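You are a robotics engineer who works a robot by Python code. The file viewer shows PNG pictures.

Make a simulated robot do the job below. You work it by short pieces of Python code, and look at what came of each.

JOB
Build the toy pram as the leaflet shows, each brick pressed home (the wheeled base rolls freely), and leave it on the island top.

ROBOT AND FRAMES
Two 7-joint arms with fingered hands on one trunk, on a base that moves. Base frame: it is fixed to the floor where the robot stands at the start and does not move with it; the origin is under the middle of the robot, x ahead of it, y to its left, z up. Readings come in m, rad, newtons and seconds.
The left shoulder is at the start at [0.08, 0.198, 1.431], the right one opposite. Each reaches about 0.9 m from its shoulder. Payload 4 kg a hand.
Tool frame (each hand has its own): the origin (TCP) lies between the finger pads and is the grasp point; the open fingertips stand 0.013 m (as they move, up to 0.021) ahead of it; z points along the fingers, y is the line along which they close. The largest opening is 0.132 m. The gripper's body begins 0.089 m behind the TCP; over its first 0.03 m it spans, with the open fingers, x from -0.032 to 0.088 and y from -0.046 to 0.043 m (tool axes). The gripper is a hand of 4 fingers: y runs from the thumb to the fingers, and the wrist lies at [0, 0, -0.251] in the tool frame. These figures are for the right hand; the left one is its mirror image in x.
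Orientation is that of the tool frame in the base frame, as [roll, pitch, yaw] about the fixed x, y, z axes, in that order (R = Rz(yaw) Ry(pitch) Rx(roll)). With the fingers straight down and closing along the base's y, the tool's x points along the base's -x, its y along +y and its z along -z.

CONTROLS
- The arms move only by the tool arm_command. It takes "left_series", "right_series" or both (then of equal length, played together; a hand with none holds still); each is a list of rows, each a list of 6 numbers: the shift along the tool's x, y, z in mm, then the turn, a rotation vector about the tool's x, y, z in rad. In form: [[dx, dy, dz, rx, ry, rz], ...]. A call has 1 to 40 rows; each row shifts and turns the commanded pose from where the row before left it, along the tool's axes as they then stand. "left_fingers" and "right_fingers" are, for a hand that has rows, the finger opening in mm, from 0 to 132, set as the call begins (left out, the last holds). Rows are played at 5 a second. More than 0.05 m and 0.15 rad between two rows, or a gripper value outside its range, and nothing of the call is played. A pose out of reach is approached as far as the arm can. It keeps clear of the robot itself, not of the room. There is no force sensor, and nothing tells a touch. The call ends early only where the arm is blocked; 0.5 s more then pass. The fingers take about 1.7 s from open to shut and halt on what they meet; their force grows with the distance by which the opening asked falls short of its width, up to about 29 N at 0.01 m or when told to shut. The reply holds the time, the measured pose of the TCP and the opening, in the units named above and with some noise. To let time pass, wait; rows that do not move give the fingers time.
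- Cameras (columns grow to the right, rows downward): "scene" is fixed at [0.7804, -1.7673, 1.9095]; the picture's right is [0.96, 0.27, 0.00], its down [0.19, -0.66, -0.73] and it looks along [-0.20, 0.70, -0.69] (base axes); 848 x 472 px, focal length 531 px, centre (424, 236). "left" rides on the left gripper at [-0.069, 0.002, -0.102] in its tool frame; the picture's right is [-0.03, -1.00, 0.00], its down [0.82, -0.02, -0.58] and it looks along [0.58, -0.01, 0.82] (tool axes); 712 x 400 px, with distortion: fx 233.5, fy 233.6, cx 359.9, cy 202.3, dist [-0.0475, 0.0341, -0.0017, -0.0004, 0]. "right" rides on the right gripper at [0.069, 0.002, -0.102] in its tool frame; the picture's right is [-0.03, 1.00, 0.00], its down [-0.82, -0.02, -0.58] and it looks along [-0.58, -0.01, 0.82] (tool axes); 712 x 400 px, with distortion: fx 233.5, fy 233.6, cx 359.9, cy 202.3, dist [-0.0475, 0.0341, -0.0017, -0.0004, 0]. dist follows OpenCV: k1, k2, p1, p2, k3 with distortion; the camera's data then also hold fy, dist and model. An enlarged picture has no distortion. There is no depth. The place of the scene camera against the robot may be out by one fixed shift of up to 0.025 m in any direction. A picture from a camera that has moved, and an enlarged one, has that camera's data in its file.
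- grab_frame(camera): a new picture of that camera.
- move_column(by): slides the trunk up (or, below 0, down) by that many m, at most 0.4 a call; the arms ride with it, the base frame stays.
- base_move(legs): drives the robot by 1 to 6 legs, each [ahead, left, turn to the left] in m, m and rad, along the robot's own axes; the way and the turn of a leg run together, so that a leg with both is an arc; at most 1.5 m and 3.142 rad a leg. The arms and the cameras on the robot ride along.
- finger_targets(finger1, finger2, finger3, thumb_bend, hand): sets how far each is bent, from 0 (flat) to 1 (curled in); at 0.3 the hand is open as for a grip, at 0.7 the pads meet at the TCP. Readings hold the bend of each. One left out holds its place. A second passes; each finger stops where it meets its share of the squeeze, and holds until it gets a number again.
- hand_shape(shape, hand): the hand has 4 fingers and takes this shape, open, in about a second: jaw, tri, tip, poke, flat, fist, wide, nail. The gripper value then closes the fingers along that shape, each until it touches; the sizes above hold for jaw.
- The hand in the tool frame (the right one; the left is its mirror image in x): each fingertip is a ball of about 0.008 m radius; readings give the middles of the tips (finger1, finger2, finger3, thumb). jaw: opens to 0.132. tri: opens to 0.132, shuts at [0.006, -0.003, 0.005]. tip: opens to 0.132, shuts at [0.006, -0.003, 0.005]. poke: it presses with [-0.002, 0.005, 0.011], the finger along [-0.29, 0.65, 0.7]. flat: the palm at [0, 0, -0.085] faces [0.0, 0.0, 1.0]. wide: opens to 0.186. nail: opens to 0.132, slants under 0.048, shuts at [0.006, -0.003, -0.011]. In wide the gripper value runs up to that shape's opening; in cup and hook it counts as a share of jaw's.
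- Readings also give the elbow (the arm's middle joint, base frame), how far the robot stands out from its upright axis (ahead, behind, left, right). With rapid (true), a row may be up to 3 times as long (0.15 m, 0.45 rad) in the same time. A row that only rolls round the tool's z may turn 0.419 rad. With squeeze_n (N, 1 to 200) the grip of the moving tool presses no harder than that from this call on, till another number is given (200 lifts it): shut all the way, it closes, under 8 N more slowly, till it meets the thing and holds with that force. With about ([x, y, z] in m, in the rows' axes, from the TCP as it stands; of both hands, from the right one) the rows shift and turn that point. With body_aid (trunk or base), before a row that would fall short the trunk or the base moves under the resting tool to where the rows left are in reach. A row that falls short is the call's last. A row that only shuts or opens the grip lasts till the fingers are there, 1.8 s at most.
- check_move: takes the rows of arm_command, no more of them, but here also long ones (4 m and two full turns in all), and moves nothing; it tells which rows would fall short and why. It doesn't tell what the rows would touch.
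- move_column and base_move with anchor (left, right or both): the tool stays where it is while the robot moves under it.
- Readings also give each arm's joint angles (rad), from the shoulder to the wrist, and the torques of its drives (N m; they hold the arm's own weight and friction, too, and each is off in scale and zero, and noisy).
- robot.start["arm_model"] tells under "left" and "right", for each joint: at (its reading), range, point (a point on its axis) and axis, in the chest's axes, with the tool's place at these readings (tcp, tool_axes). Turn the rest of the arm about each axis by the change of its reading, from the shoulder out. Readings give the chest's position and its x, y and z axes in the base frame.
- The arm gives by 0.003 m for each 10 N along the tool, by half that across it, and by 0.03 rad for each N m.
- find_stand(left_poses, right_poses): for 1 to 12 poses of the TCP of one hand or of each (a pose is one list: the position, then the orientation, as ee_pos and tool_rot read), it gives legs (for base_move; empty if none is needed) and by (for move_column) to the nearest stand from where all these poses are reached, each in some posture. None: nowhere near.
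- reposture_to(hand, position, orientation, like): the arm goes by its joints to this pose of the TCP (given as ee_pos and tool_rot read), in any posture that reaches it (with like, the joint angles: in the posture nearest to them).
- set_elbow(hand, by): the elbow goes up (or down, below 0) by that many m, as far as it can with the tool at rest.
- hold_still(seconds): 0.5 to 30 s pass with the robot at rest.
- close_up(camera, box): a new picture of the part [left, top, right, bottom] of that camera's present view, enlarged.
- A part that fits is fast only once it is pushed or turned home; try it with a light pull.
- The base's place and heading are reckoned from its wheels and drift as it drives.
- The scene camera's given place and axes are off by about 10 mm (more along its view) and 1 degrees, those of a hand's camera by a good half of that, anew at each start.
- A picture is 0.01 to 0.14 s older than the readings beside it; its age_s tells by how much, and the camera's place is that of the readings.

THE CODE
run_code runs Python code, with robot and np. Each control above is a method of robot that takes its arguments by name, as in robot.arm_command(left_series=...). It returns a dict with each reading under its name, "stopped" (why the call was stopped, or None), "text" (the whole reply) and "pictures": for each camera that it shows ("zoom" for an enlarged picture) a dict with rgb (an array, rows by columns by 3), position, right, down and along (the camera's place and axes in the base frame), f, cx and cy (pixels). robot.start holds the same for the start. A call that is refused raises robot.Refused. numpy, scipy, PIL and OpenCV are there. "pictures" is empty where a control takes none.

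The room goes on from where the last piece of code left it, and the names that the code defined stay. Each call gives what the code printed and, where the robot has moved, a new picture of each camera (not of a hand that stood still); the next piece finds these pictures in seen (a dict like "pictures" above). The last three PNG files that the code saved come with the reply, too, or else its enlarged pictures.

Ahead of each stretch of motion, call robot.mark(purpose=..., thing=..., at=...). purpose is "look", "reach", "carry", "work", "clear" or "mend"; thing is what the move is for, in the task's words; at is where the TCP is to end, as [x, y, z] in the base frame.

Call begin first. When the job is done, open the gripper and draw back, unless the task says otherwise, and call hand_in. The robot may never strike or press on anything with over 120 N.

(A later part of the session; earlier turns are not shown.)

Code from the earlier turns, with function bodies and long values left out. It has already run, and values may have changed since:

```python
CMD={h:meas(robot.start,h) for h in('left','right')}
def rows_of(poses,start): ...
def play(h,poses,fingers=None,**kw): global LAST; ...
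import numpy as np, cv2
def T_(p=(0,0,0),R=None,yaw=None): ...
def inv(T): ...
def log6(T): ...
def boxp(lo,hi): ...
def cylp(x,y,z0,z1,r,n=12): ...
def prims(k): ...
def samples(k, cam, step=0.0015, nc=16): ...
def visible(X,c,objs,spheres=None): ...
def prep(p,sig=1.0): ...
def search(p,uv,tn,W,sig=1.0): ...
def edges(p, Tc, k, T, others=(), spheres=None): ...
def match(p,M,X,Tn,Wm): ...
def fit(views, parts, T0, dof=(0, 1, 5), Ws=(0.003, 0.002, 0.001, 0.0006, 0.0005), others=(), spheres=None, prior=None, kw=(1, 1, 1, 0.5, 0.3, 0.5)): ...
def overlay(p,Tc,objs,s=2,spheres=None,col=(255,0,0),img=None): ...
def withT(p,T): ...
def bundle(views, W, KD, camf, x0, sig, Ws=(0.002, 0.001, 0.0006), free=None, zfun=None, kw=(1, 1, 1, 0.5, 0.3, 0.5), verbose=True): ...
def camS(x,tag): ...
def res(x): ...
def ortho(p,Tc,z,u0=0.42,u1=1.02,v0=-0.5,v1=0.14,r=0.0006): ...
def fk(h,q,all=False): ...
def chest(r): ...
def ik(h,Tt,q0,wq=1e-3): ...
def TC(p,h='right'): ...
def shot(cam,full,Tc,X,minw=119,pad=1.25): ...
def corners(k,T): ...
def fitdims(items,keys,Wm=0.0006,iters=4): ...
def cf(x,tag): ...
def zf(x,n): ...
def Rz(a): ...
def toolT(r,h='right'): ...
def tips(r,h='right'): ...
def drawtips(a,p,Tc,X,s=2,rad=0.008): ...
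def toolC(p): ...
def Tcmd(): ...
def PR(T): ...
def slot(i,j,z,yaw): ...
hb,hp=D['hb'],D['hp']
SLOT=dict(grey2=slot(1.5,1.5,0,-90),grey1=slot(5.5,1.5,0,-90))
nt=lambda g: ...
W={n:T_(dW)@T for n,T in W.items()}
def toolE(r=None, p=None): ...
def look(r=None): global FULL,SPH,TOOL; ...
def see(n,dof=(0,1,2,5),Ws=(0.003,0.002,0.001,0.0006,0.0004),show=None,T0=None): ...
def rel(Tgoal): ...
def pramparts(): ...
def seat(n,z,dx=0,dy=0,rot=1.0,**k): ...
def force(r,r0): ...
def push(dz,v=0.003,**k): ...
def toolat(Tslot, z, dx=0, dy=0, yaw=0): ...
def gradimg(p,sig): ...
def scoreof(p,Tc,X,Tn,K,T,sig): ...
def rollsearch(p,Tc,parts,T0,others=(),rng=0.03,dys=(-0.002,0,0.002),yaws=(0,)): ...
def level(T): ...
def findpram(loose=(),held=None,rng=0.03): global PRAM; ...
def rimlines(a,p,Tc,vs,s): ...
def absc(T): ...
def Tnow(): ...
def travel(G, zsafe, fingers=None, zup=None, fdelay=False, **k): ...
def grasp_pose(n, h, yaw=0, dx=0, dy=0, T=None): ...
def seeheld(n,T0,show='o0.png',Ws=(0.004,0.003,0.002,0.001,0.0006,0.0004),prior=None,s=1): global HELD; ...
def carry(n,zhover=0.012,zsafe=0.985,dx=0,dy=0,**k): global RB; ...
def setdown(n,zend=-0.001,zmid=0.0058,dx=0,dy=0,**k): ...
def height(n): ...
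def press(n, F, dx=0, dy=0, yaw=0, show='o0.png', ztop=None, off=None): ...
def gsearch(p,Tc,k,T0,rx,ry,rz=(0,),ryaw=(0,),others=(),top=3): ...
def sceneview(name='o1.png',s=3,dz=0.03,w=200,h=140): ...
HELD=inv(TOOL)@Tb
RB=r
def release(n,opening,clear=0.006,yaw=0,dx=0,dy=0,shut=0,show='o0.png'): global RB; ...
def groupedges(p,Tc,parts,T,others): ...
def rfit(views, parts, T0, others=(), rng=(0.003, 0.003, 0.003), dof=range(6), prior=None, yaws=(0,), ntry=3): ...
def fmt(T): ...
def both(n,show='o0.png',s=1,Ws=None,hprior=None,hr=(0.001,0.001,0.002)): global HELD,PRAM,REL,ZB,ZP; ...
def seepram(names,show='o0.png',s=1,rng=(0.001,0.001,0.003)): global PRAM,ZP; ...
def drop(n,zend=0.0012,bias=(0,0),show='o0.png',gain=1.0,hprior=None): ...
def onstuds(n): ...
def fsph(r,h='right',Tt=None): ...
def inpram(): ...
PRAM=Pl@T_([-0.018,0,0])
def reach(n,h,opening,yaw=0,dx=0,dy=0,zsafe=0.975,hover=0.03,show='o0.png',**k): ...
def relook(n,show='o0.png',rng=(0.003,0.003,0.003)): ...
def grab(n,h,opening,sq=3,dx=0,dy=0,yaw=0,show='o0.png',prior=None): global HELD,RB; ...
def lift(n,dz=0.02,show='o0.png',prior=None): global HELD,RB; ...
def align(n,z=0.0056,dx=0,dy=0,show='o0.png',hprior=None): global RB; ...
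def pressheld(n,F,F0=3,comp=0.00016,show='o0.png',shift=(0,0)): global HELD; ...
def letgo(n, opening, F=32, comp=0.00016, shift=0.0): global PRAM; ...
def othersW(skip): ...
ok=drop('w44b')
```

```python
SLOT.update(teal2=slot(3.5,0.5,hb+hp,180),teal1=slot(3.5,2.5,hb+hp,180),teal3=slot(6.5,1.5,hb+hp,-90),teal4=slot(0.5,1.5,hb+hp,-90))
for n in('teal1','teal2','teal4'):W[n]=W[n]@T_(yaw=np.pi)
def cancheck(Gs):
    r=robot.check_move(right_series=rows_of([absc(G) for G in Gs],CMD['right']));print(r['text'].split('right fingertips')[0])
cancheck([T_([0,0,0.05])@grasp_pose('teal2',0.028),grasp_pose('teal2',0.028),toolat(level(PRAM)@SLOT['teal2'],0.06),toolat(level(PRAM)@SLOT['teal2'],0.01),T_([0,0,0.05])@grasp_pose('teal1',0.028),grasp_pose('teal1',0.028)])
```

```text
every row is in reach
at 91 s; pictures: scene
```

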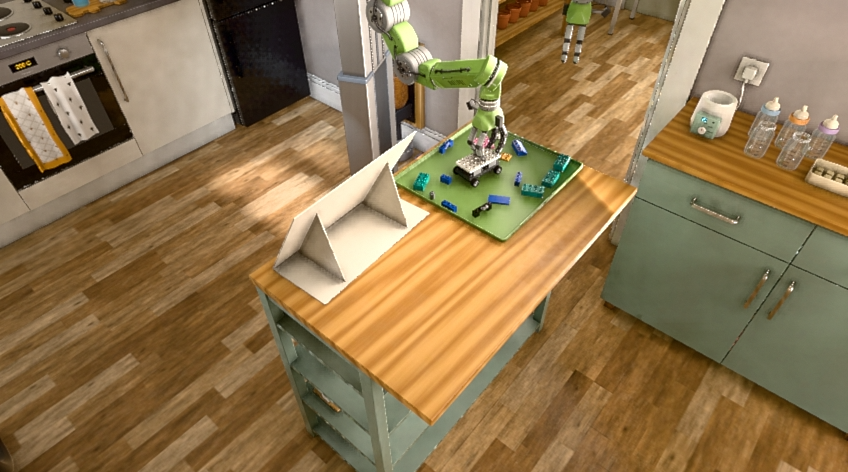

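```python
letgo('w44b',48,comp=0.00006)
T=reach('teal2',0.0275,19,zsafe=0.985,hover=0.02)
```

```text
right t 92.2 pos [ 0.5693 -0.4431  0.9582] err mm [0.  0.7 2.9] rot err [-0.0004 -0.0073  0.002 ] open 0.0382 stop None
right t 93.3 pos [ 0.5679 -0.4427  0.9584] err mm [-1.4  1.1  3.1] rot err [-0.002  -0.0061  0.002 ] open 0.0498 stop None
right t 96.7 pos [ 0.7745 -0.4462  0.9404] err mm [0.3 0.9 3.9] rot err [-0.0029  0.0015 -0.0016] open 0.0189 stop None
teal2 shift -1.04 -1.16 0.23 | 0 0 2 {'n': 472, 'inl': 0.92, 'mad': 0.059} in tool [ 1.  -1.4 52.9]
at 97 s; pictures: scene, right, left, o0.png
```

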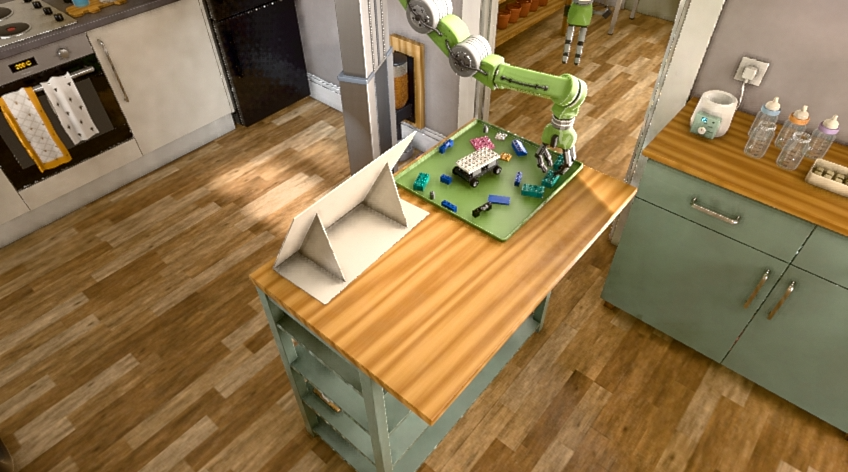

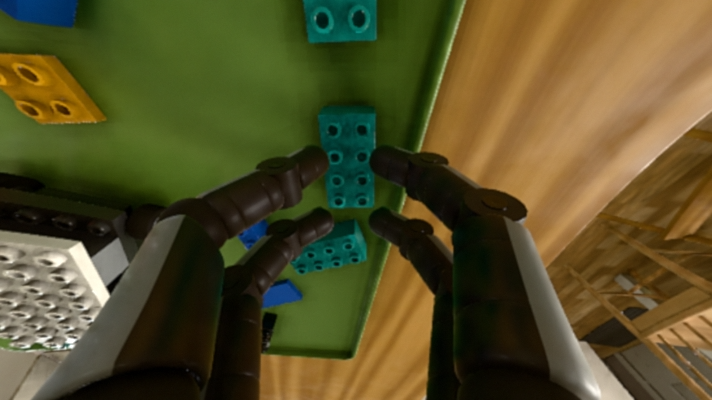

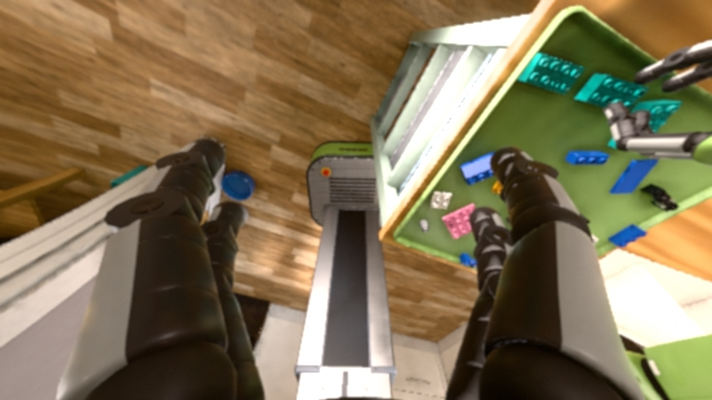

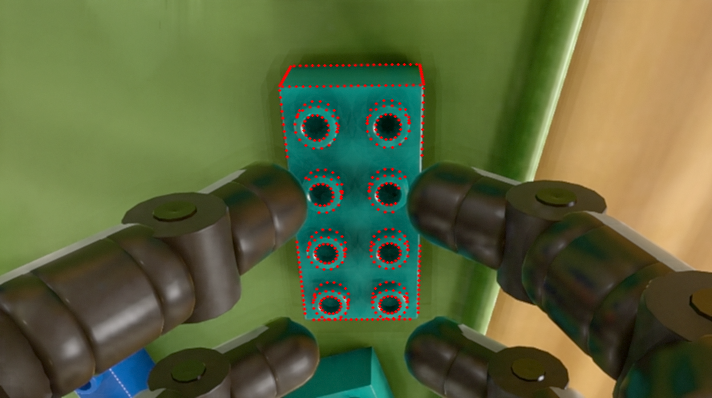

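```python
grab('teal2',0.0268,0,sq=5,show=None)
ok=lift('teal2',0.02)
```

```text
right t 98.4 pos [ 0.7713 -0.4441  0.9169] err mm [-1.6  1.7  1.6] rot err [-0.0003  0.0002  0.0038] open 0.019 stop None
force 0.1 tips z [5.5 5.3 5.  4.9]
right t 99.1 pos [ 0.7717 -0.446   0.918 ] err mm [-1.2 -0.2  2.7] rot err [-0.0008 -0.0018  0.0038] open 0.013 stop None
force 2.1 tips [[17.7, 17.2, 6.2], [-18.4, 16.6, 5.2], [-18.0, -17.4, 6.1], [18.8, -14.4, 4.7]]
held 0.13 -0.07 32.72 | 3 -6 3 {'n': 384, 'inl': 0.94, 'mad': 0.068}
right t 100.1 pos [ 0.7704 -0.447   0.9384] err mm [-2.5 -1.2  3.1] rot err [-0.0008 -0.0018  0.0038] open 0.0138 stop None
tips [[17.4, 13.2, 5.2], [-18.6, 13.5, 4.0], [-17.9, -14.8, 4.5], [17.8, -12.9, 3.8]]
held 0.67 -0.59 33.88 | 1 2 -10 {'n': 329, 'inl': 0.85, 'mad': 0.087}
at 100 s; pictures: scene, right, o0.png
```

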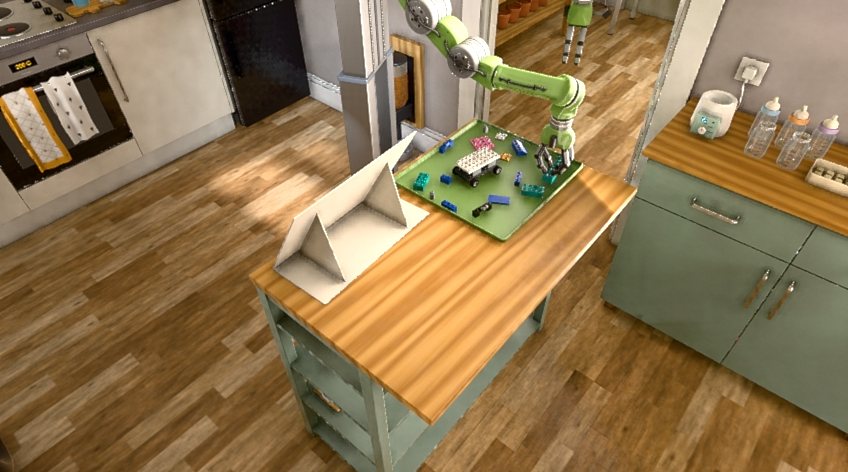

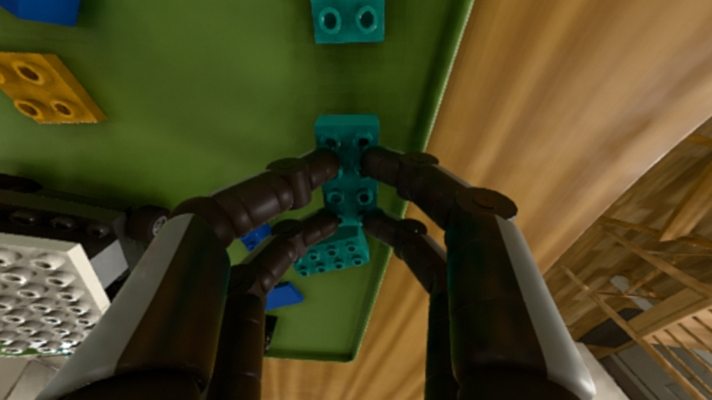

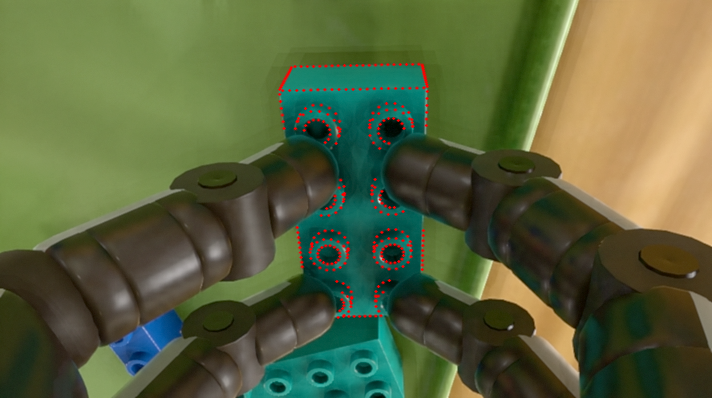

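```python
r=carry('teal2',zhover=0.0095,zsafe=1.0,v=0.03);del W['teal2']
look();findpram(held='teal2',rng=0.02);both('teal2')
```

```text
right t 102.8 pos [ 0.5638 -0.4781  0.987 ] err mm [-0.2  1.6  1.7] rot err [-0.0048 -0.0003  0.0028] open 0.0139 stop None
tips [ 13.2   5.2  13.5   4.  -14.6   4.2 -12.9   3.8]
roll search: dx -1 dy 0 mm, score 0.490; next best 0.278 at 15
pram shift -0.60 -0.36 -0.14 | -0 -1 -1 {'n': 1130, 'inl': 0.84, 'mad': 0.077}
held 0.88 -0.64 34.42 | 2 20 -13 {'n': 325, 'inl': 0.9, 'mad': 0.084}
teal2 from its seat: -1.95 -0.15 9.24 | 0 11 4
at 103 s; pictures: scene, right, o0.png
```

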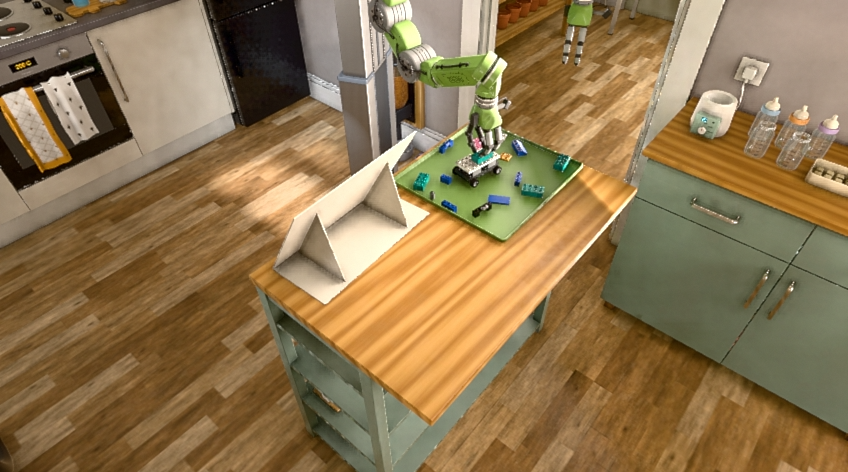

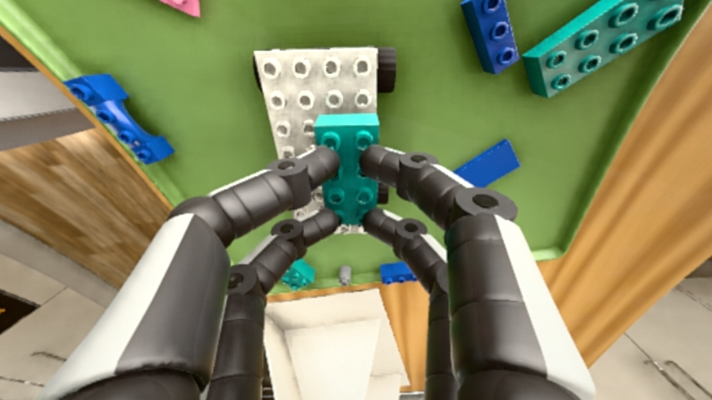

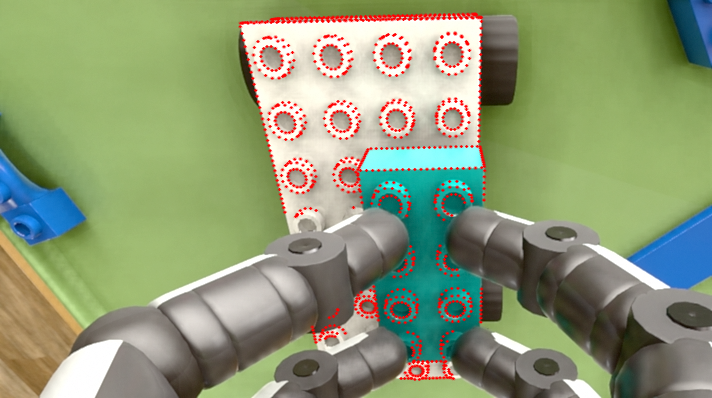

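```python
align('teal2',show=None)
ok=drop('teal2')
if ok:pressheld('teal2',37,comp=0.00014)
```

```text
right t 104.4 pos [ 0.5619 -0.48    0.9848] err mm [-1.4  1.1  3.2] rot err [-0.0002 -0.0009  0.0059] open 0.0139 stop None
pram shift -0.38 0.88 0.23 | 0 -2 0 {'n': 1126, 'inl': 0.84, 'mad': 0.073}
held 0.90 -0.70 34.43 | 5 21 -12 {'n': 325, 'inl': 0.87, 'mad': 0.08}
teal2 from its seat: 0.02 0.25 5.66 | -5 3 2
right t 105.4 pos [ 0.5628 -0.48    0.9808] err mm [-0.2  0.8  3.8] rot err [-0.0047 -0.0017 -0.0015] open 0.0142 stop None
force 2.3
pram shift 1.39 -0.24 0.40 | -0 -1 -1 {'n': 1149, 'inl': 0.85, 'mad': 0.079}
held 1.51 -0.79 34.27 | 10 29 -19 {'n': 312, 'inl': 0.88, 'mad': 0.077}
teal2 from its seat: 0.46 -0.02 2.63 | -3 6 1
captured False
at 106 s; pictures: scene, right, left, o0.png
```

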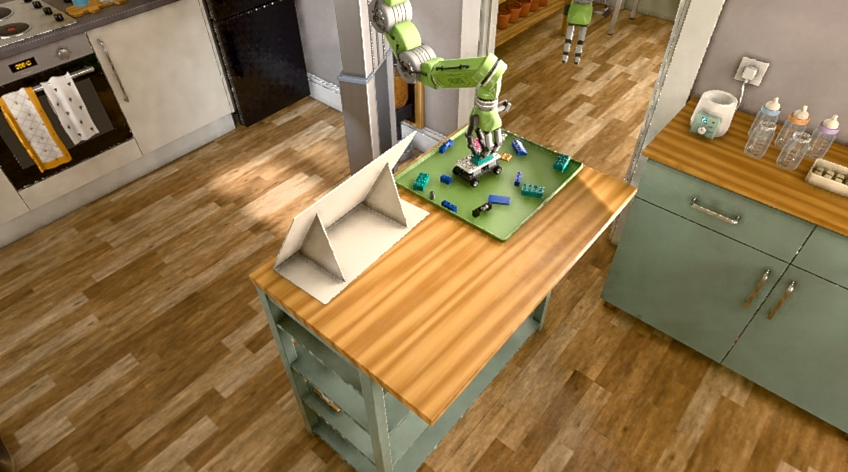

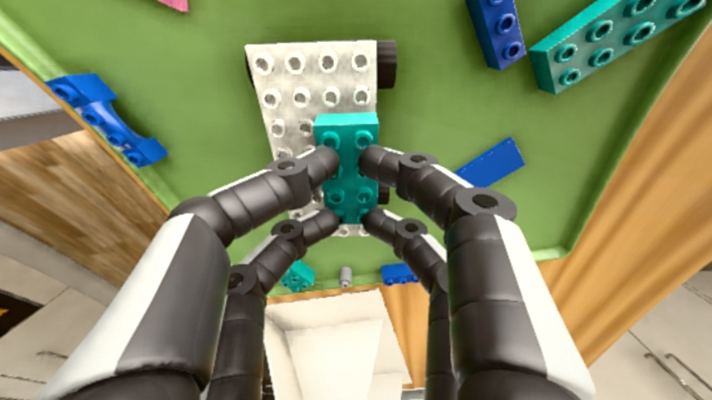

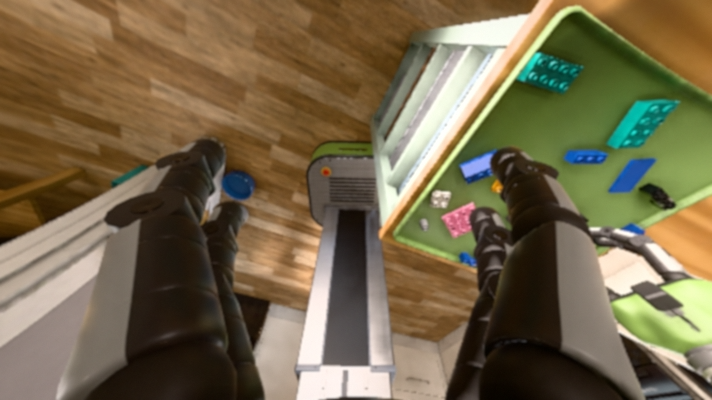

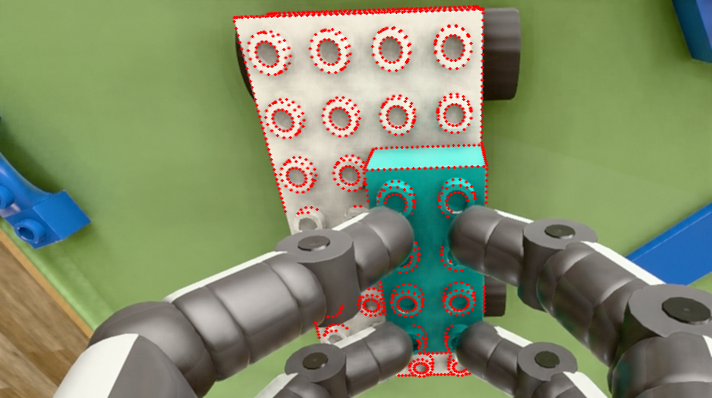

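```python
pressheld('teal2',38,comp=0.00014)
```

```text
right t 107.2 pos [ 0.5606 -0.4817  0.974 ] err mm [ 0.4  3.1 19.3] rot err [-0.0147 -0.0142 -0.0002] open 0.0176 stop None
force 33.5 tips [[18.0, 12.0, 3.6], [-18.2, 14.1, 3.3], [-17.9, -16.1, 3.2], [17.9, -12.5, 2.6]]
roll search: dx -2 dy 0 mm, score 0.437; next best 0.196 at 14
pram shift -0.02 0.42 -0.89 | 0 -1 1 {'n': 1219, 'inl': 0.82, 'mad': 0.077}
teal2 from its seat: 0.45 0.03 -0.83 | -0 10 0 {'n': 309, 'inl': 0.85, 'mad': 0.105}
tips middle over the pram [ -1.8 -16.5  53.7]
at 107 s; pictures: scene, right, left, o0.png
```

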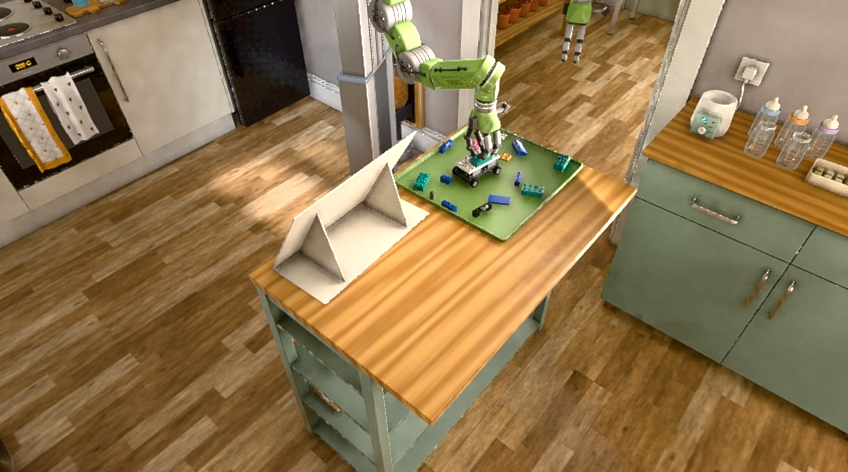

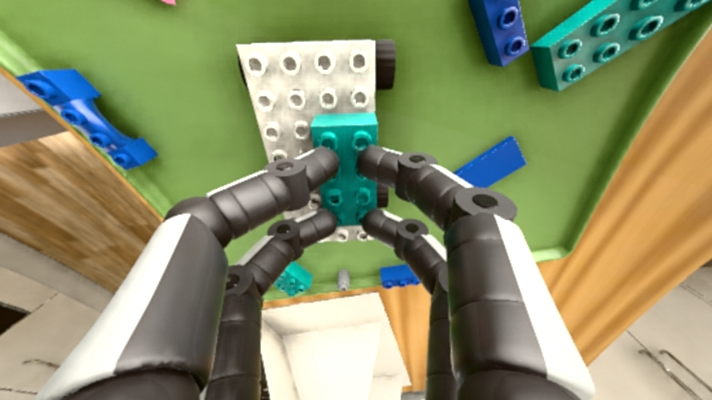

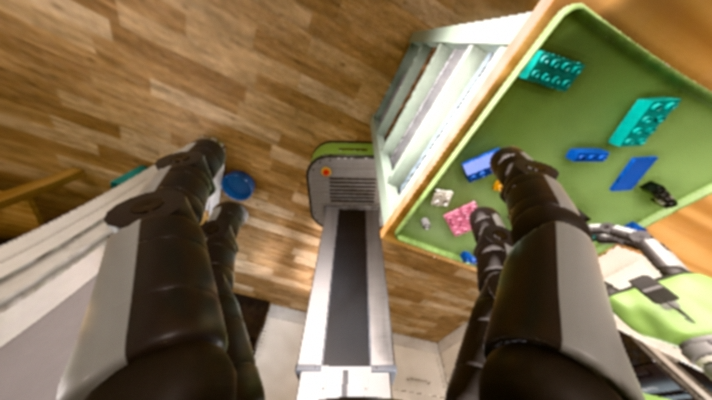

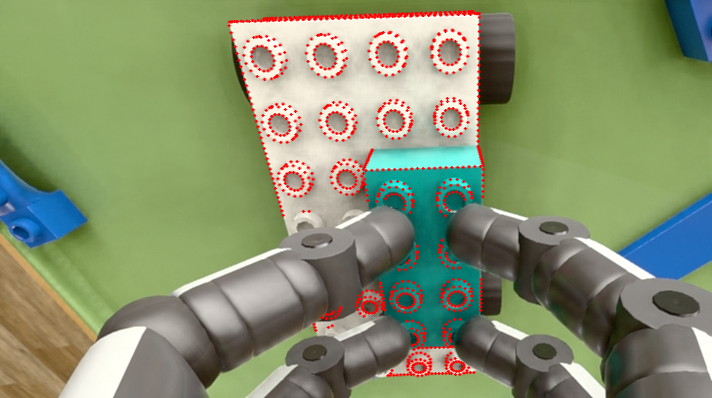

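```python
letgo('teal2',21,comp=0.00008)
T=reach('teal1',0.0275,19,zsafe=0.995,hover=0.02)
```

```text
right t 108.1 pos [ 0.5616 -0.4821  0.9763] err mm [-0.1  0.6  4.1] rot err [-0.0034 -0.0015  0.0005] open 0.0152 stop None
right t 109.0 pos [ 0.5619 -0.4827  0.9751] err mm [0.2 0.  2.9] rot err [-0.0031 -0.0028 -0.0025] open 0.0221 stop None
right t 111.5 pos [ 0.7971 -0.3526  0.938 ] err mm [-0.4  1.2  1.5] rot err [ 0.0011  0.0015 -0.0008] open 0.0194 stop None
teal1 shift -0.78 -1.73 0.15 | 0 0 2 {'n': 462, 'inl': 0.86, 'mad': 0.082} in tool [ 0.5 -1.5 52.4]
at 111 s; pictures: scene, right, left, o0.png
```

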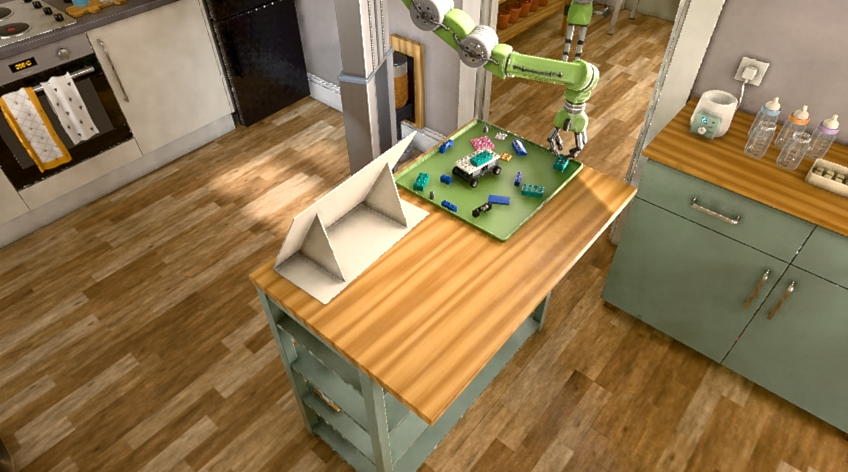

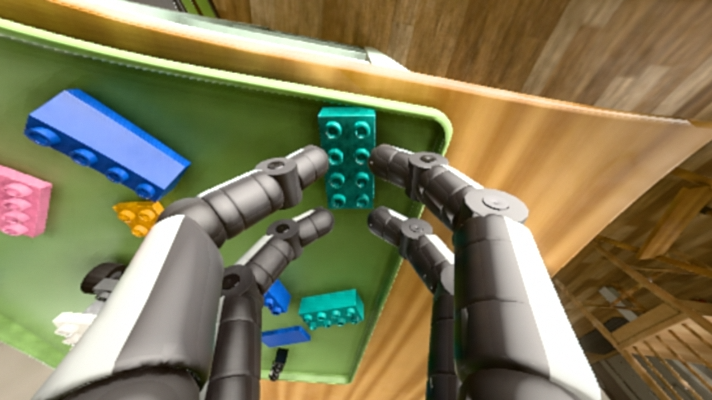

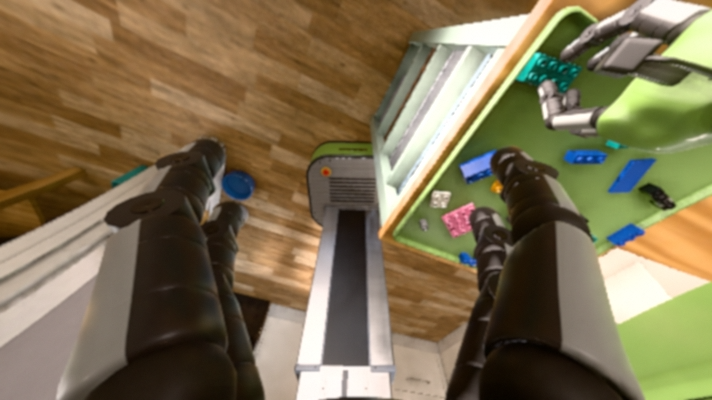

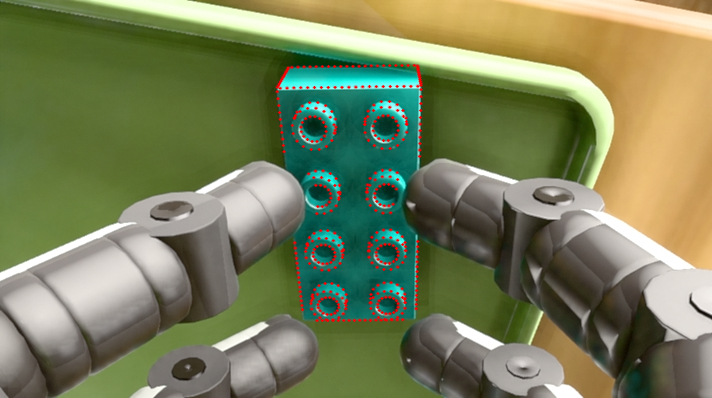

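```python
grab('teal1',0.0262,0,sq=5,show=None)
if lift('teal1',0.018):
    r=carry('teal1',zhover=0.0105,zsafe=1.012,v=0.03,dy=-0.0045);del W['teal1']
    look();findpram(held='teal1',rng=0.02);both('teal1')
```

```text
right t 112.7 pos [ 0.7961 -0.3525  0.9171] err mm [0.1 0.5 1.8] rot err [-0.0067 -0.0052  0.0023] open 0.0195 stop None
force 1.2 tips z [4.8 5.  5.  5.2]
right t 113.4 pos [ 0.7962 -0.3526  0.9174] err mm [0.2 0.4 2.1] rot err [-0.0047 -0.0057  0.0023] open 0.0172 stop None
force 2.2 tips [[18.0, 17.1, 4.8], [-17.8, 16.2, 5.5], [-18.2, -17.0, 4.5], [17.4, -13.9, 4.6]]
held 0.91 -0.38 32.09 | 7 5 2 {'n': 377, 'inl': 0.9, 'mad': 0.091}
right t 114.3 pos [ 0.7938 -0.3533  0.935 ] err mm [-2.2 -0.3  1.7] rot err [-0.0047 -0.0057  0.0023] open 0.0145 stop None
tips [[18.8, 12.8, 3.9], [-18.1, 13.6, 3.7], [-17.9, -15.1, 4.3], [18.4, -12.1, 3.3]]
held 1.14 -0.76 33.73 | 3 12 -17 {'n': 323, 'inl': 0.9, 'mad': 0.084}
right t 117.6 pos [ 0.5295 -0.4594  0.9872] err mm [-2.2  1.9  1.5] rot err [ 0.0019 -0.0007 -0.006 ] open 0.0135 stop None
tips [ 11.1   4.3  13.6   3.7 -15.5   4.9 -10.9   4.5]
roll search: dx -1 dy 0 mm, score 0.414; next best 0.186 at 15
pram shift 0.06 0.21 1.11 | 2 -2 -2 {'n': 1256, 'inl': 0.87, 'mad': 0.091}
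held 2.13 -0.23 34.60 | -22 29 -6 {'n': 302, 'inl': 0.91, 'mad': 0.086}
teal1 from its seat: -2.21 -4.87 8.40 | 25 13 -18
at 118 s; pictures: scene, right, o0.png
```

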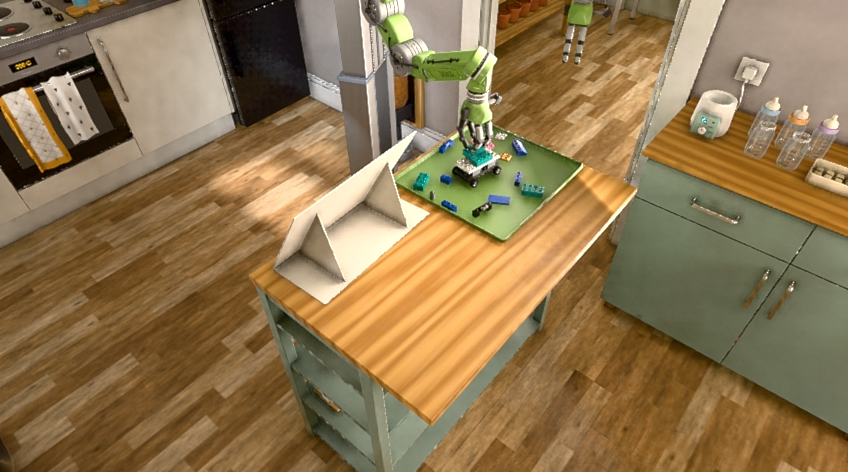

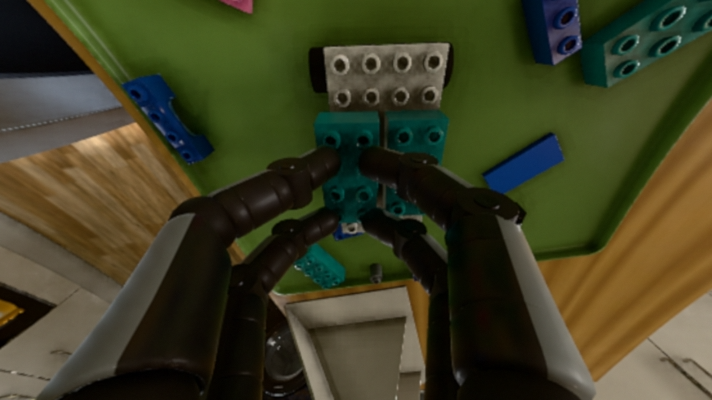

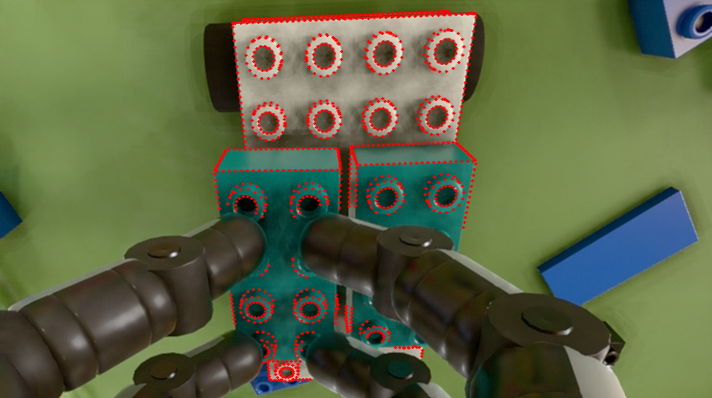

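```python
def drop(n,zend=0.0012,bias=(0,0),show='o0.png',gain=1.0,hprior=None):
    e=log6(REL);S=PRAM@SLOT[n];z=e[2]
    c=rel(S@T_([bias[0]+(1-gain)*e[0],bias[1]+(1-gain)*e[1],z-0.0002])@inv(HELD));dz=z-zend;k=max(2,int(np.ceil(dz/0.0022)))
    r=play('right',[c]+[(c[0]-[0,0,dz*(i+1)/k],c[1]) for i in range(k)]);print('force',force(r,RB))
    look();both(n,show=show,hprior=hprior);e=log6(REL)
    ok=(np.hypot(*e[:2])<0.0004 and e[2]<0.0036) or (np.hypot(*e[:2])<0.0007 and e[2]<0.003);print('captured',ok);return ok
align('teal1',dy=-0.001,show=None)
ok=drop('teal1',bias=(0.0002,0))
if ok:pressheld('teal1',38,comp=0.00014)
```

```text
right t 118.3 pos [ 0.5341 -0.4658  0.9857] err mm [-0.6 -0.4  2.8] rot err [-0.001   0.0013 -0.0014] open 0.0135 stop None
pram shift 0.14 -0.92 0.45 | 2 -0 -1 {'n': 1189, 'inl': 0.85, 'mad': 0.078}
held 2.37 -0.44 34.51 | -15 40 -5 {'n': 302, 'inl': 0.89, 'mad': 0.086}
teal1 from its seat: 0.58 -1.03 6.37 | -10 9 5
right t 119.3 pos [ 0.5338 -0.4645  0.9813] err mm [-1.8  0.7  3.8] rot err [-0.0038  0.0007 -0.0025] open 0.0135 stop None
force 2.5
pram shift 0.08 0.20 -1.33 | 0 -1 2 {'n': 1201, 'inl': 0.84, 'mad': 0.085}
held 2.43 -0.51 34.43 | -11 42 -7 {'n': 301, 'inl': 0.89, 'mad': 0.076}
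teal1 from its seat: 0.40 -0.14 2.95 | -1 1 -1
captured True
right t 120.7 pos [ 0.5331 -0.4675  0.9754] err mm [ 0.2  1.8 20.4] rot err [-0.014  -0.0107 -0.0019] open 0.0164 stop None
force 31.5 tips [[18.0, 11.1, 4.3], [-18.1, 13.6, 3.7], [-18.5, -14.6, 3.9], [18.1, -11.9, 4.3]]
roll search: dx -3 dy 0 mm, score 0.402; next best 0.132 at 13
pram shift 0.29 -0.33 0.29 | 1 -0 -1 {'n': 1246, 'inl': 0.86, 'mad': 0.082}
teal1 from its seat: 0.43 -0.16 -0.79 | -7 12 -1 {'n': 285, 'inl': 0.88, 'mad': 0.077}
tips middle over the pram [-2.  15.5 53.2]
at 121 s; pictures: scene, right, left, o0.png
```

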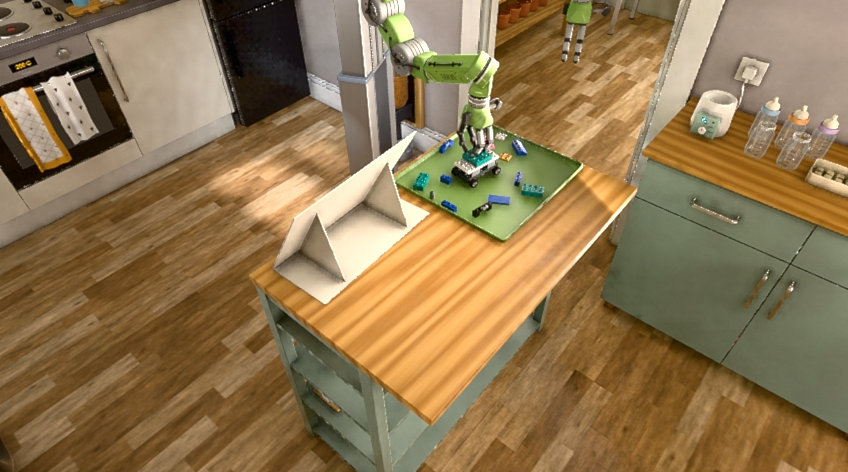

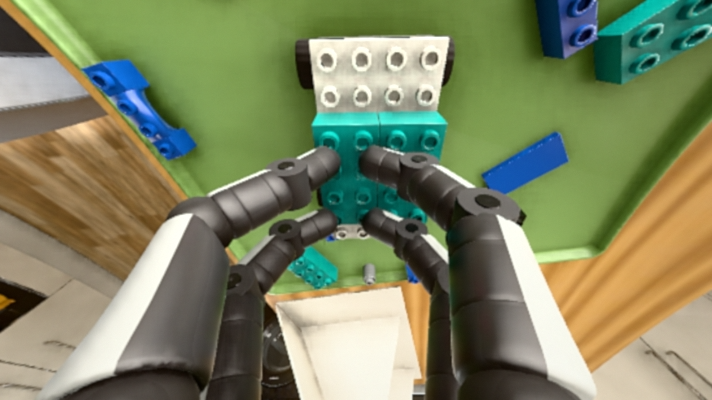

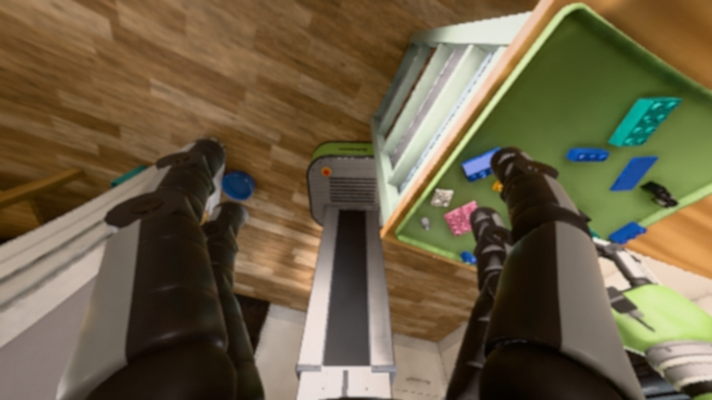

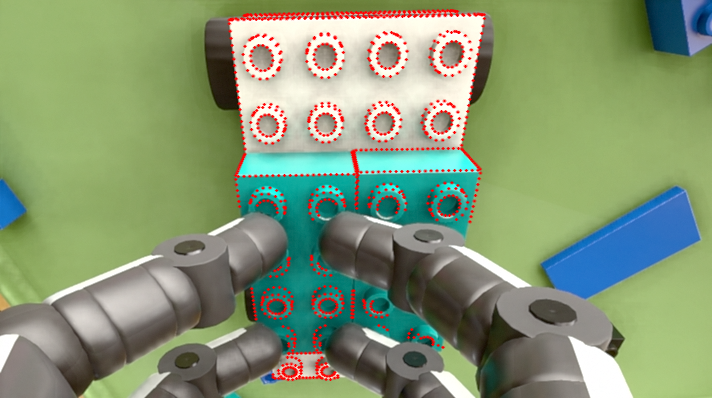

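```python
letgo('teal1',20,comp=0.00008)
T=reach('teal4',0.0275,19,zsafe=0.99,hover=0.02)
```

```text
right t 121.5 pos [ 0.5342 -0.4676  0.9762] err mm [-0.1 -0.4  3. ] rot err [-0.0024  0.0009  0.0005] open 0.014 stop None
right t 122.7 pos [ 0.5319 -0.4661  0.9778] err mm [-2.4  1.1  4.6] rot err [-0.0052 -0.0032 -0.0024] open 0.0193 stop None
right t 124.7 pos [ 0.3974 -0.5691  0.9395] err mm [-1.6 -0.4  3. ] rot err [-0.003  -0.0035 -0.0051] open 0.0183 stop None
teal4 shift 0.67 -1.16 0.49 | 0 0 6 {'n': 477, 'inl': 0.93, 'mad': 0.071} in tool [ 0.1 -0.5 52.8]
at 125 s; pictures: scene, right, left, o0.png
```

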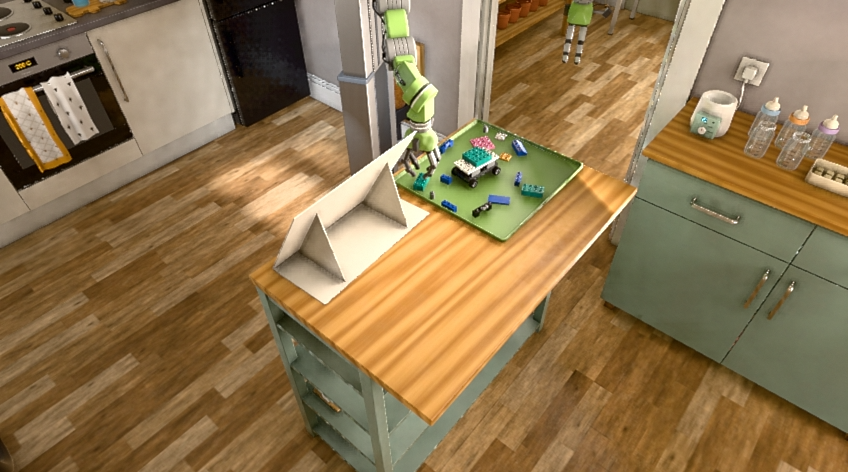

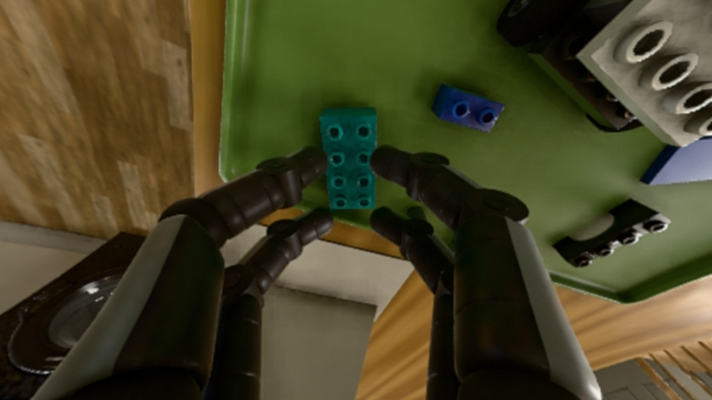

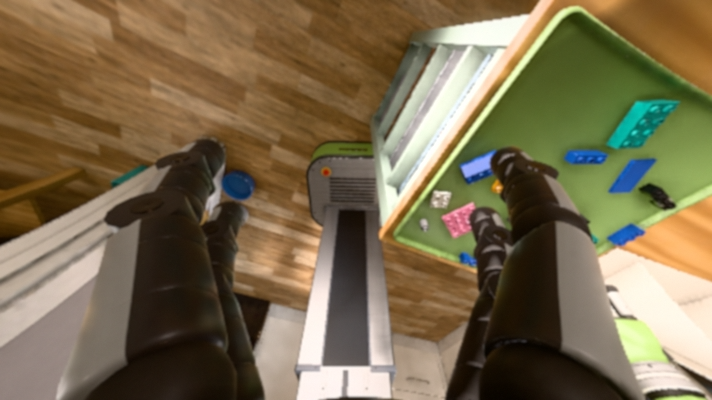

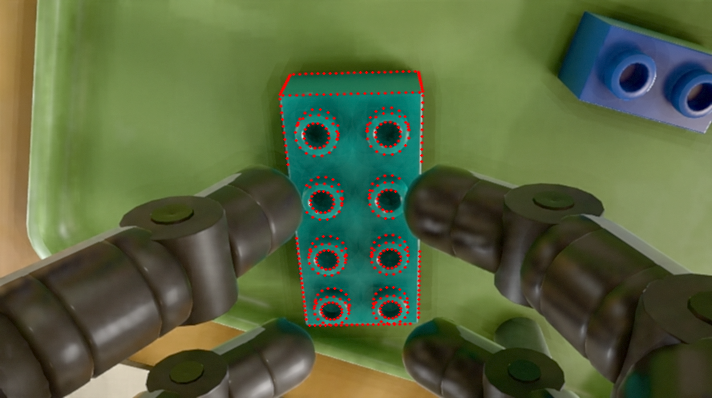

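```python
grab('teal4',0.0262,0,sq=5,dx=-0.0006,show=None)
if lift('teal4',0.018):
    r=carry('teal4',zhover=0.0105,zsafe=0.998,v=0.03,dy=-0.007);del W['teal4']
    look();findpram(held='teal4',rng=0.02);both('teal4')
```

```text
right t 125.8 pos [ 0.3975 -0.5675  0.9161] err mm [-0.9  0.6  1.2] rot err [-0.0021 -0.0027  0.0021] open 0.0183 stop None
force 0.2 tips z [5.1 4.7 5.4 5.3]
right t 126.5 pos [ 0.3977 -0.5677  0.9165] err mm [-0.7  0.4  1.6] rot err [-0.0031 -0.0027  0.0021] open 0.0156 stop None
force 2.1 tips [[17.7, 17.5, 5.8], [-17.2, 17.2, 6.1], [-17.6, -17.3, 6.1], [17.8, -15.1, 5.2]]
held -0.85 -0.14 32.02 | 4 -2 1 {'n': 386, 'inl': 0.91, 'mad': 0.083}
right t 127.4 pos [ 0.3958 -0.5689  0.9357] err mm [-2.6 -0.8  2.8] rot err [-0.0031 -0.0027  0.0021] open 0.0159 stop None
tips [[18.2, 14.0, 4.2], [-18.1, 16.1, 5.8], [-17.6, -17.3, 6.1], [17.6, -12.3, 4.5]]
held -1.50 -0.56 33.02 | -5 -29 0 {'n': 343, 'inl': 0.85, 'mad': 0.095}
right t 130.3 pos [ 0.5154 -0.52    0.9878] err mm [-1.1 -0.2  2.3] rot err [ 0.0002  0.0007 -0.0019] open 0.0154 stop None
tips [ 13.6   4.5  16.1   5.8 -17.3   6.1 -13.3   3.3]
roll search: dx -1 dy 0 mm, score 0.521; next best 0.380 at -17
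pram shift 0.38 -0.07 -0.34 | 2 1 1 {'n': 1699, 'inl': 0.95, 'mad': 0.077}
held -1.50 -0.72 32.91 | -6 -28 -9 {'n': 344, 'inl': 0.92, 'mad': 0.081}
teal4 from its seat: 0.28 -7.41 10.75 | 1 1 5
at 130 s; pictures: scene, right, o0.png
```

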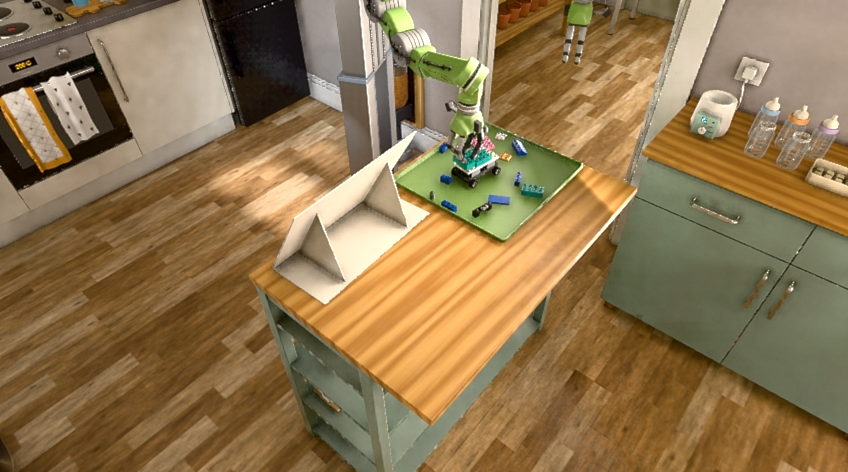

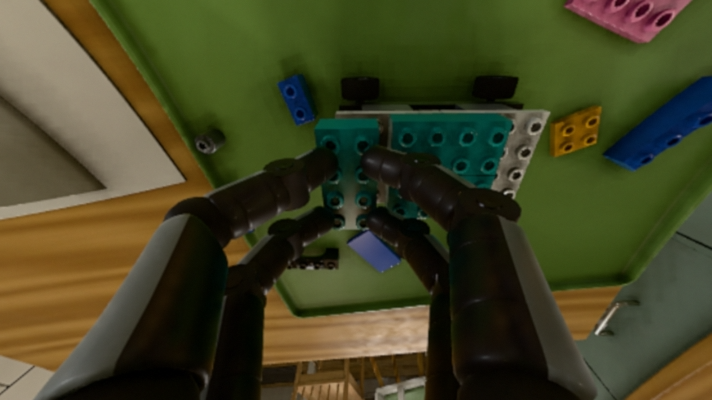

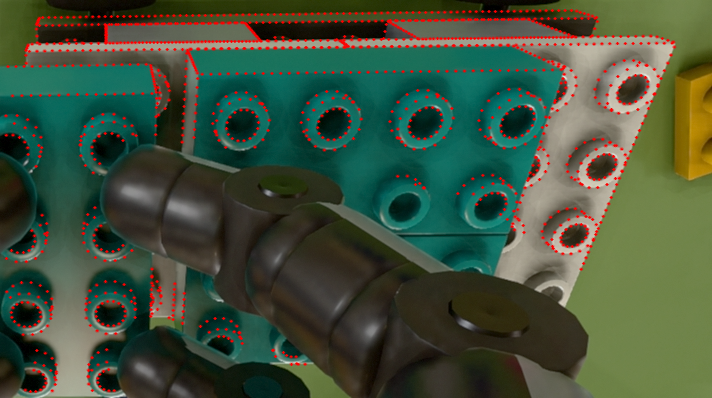

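```python
align('teal4',dy=-0.0012,show=None)
ok=drop('teal4',show=None)
if ok:
    pressheld('teal4',38,comp=0.00012);print('pram tilt',fmt(inv(level(PRAM))@PRAM));zq=sceneview(dz=0.035,s=2.5)
```

```text
right t 131.2 pos [ 0.5191 -0.514   0.9815] err mm [-0.6  0.4  1.1] rot err [0.0017 0.0009 0.0007] open 0.0154 stop None
pram shift -0.90 -0.16 -0.88 | 3 2 -1 {'n': 1643, 'inl': 0.95, 'mad': 0.084}
held -1.48 -0.61 32.92 | -8 -30 -7 {'n': 345, 'inl': 0.96, 'mad': 0.061}
teal4 from its seat: -0.36 -0.26 5.90 | 3 -3 2
right t 132.1 pos [ 0.5204 -0.5146  0.9799] err mm [ 0.1 -0.3  4.4] rot err [ 0.0009 -0.0027  0.0045] open 0.016 stop None
force 2.5
pram shift 1.13 -0.12 1.26 | 4 2 2 {'n': 1629, 'inl': 0.94, 'mad': 0.084}
held -1.44 -0.57 32.87 | -10 -29 -8 {'n': 345, 'inl': 0.95, 'mad': 0.067}
teal4 from its seat: 0.18 0.03 3.25 | 4 -3 2
captured True
right t 133.6 pos [ 0.5191 -0.5153  0.9768] err mm [ 1.1  2.5 24.2] rot err [-0.0116 -0.0209  0.0015] open 0.0192 stop None
force 33.3 tips [[18.2, 11.0, 2.0], [-17.7, 15.8, 3.2], [-18.5, -18.8, 5.9], [17.9, -15.9, 4.0]]
roll search: dx -3 dy 0 mm, score 0.404; next best 0.284 at 15
pram shift 0.23 0.11 0.47 | 4 1 -1 {'n': 1665, 'inl': 0.93, 'mad': 0.088}
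teal4 from its seat: 0.23 0.06 1.28 | 94 -6 -1 {'n': 365, 'inl': 0.93, 'mad': 0.073}
tips middle over the pram [-48.5   0.1  54. ]
pram tilt 0.00 0.00 0.00 | 4 1 -0
at 134 s; pictures: scene, right, left, o0.png, o1.png
```

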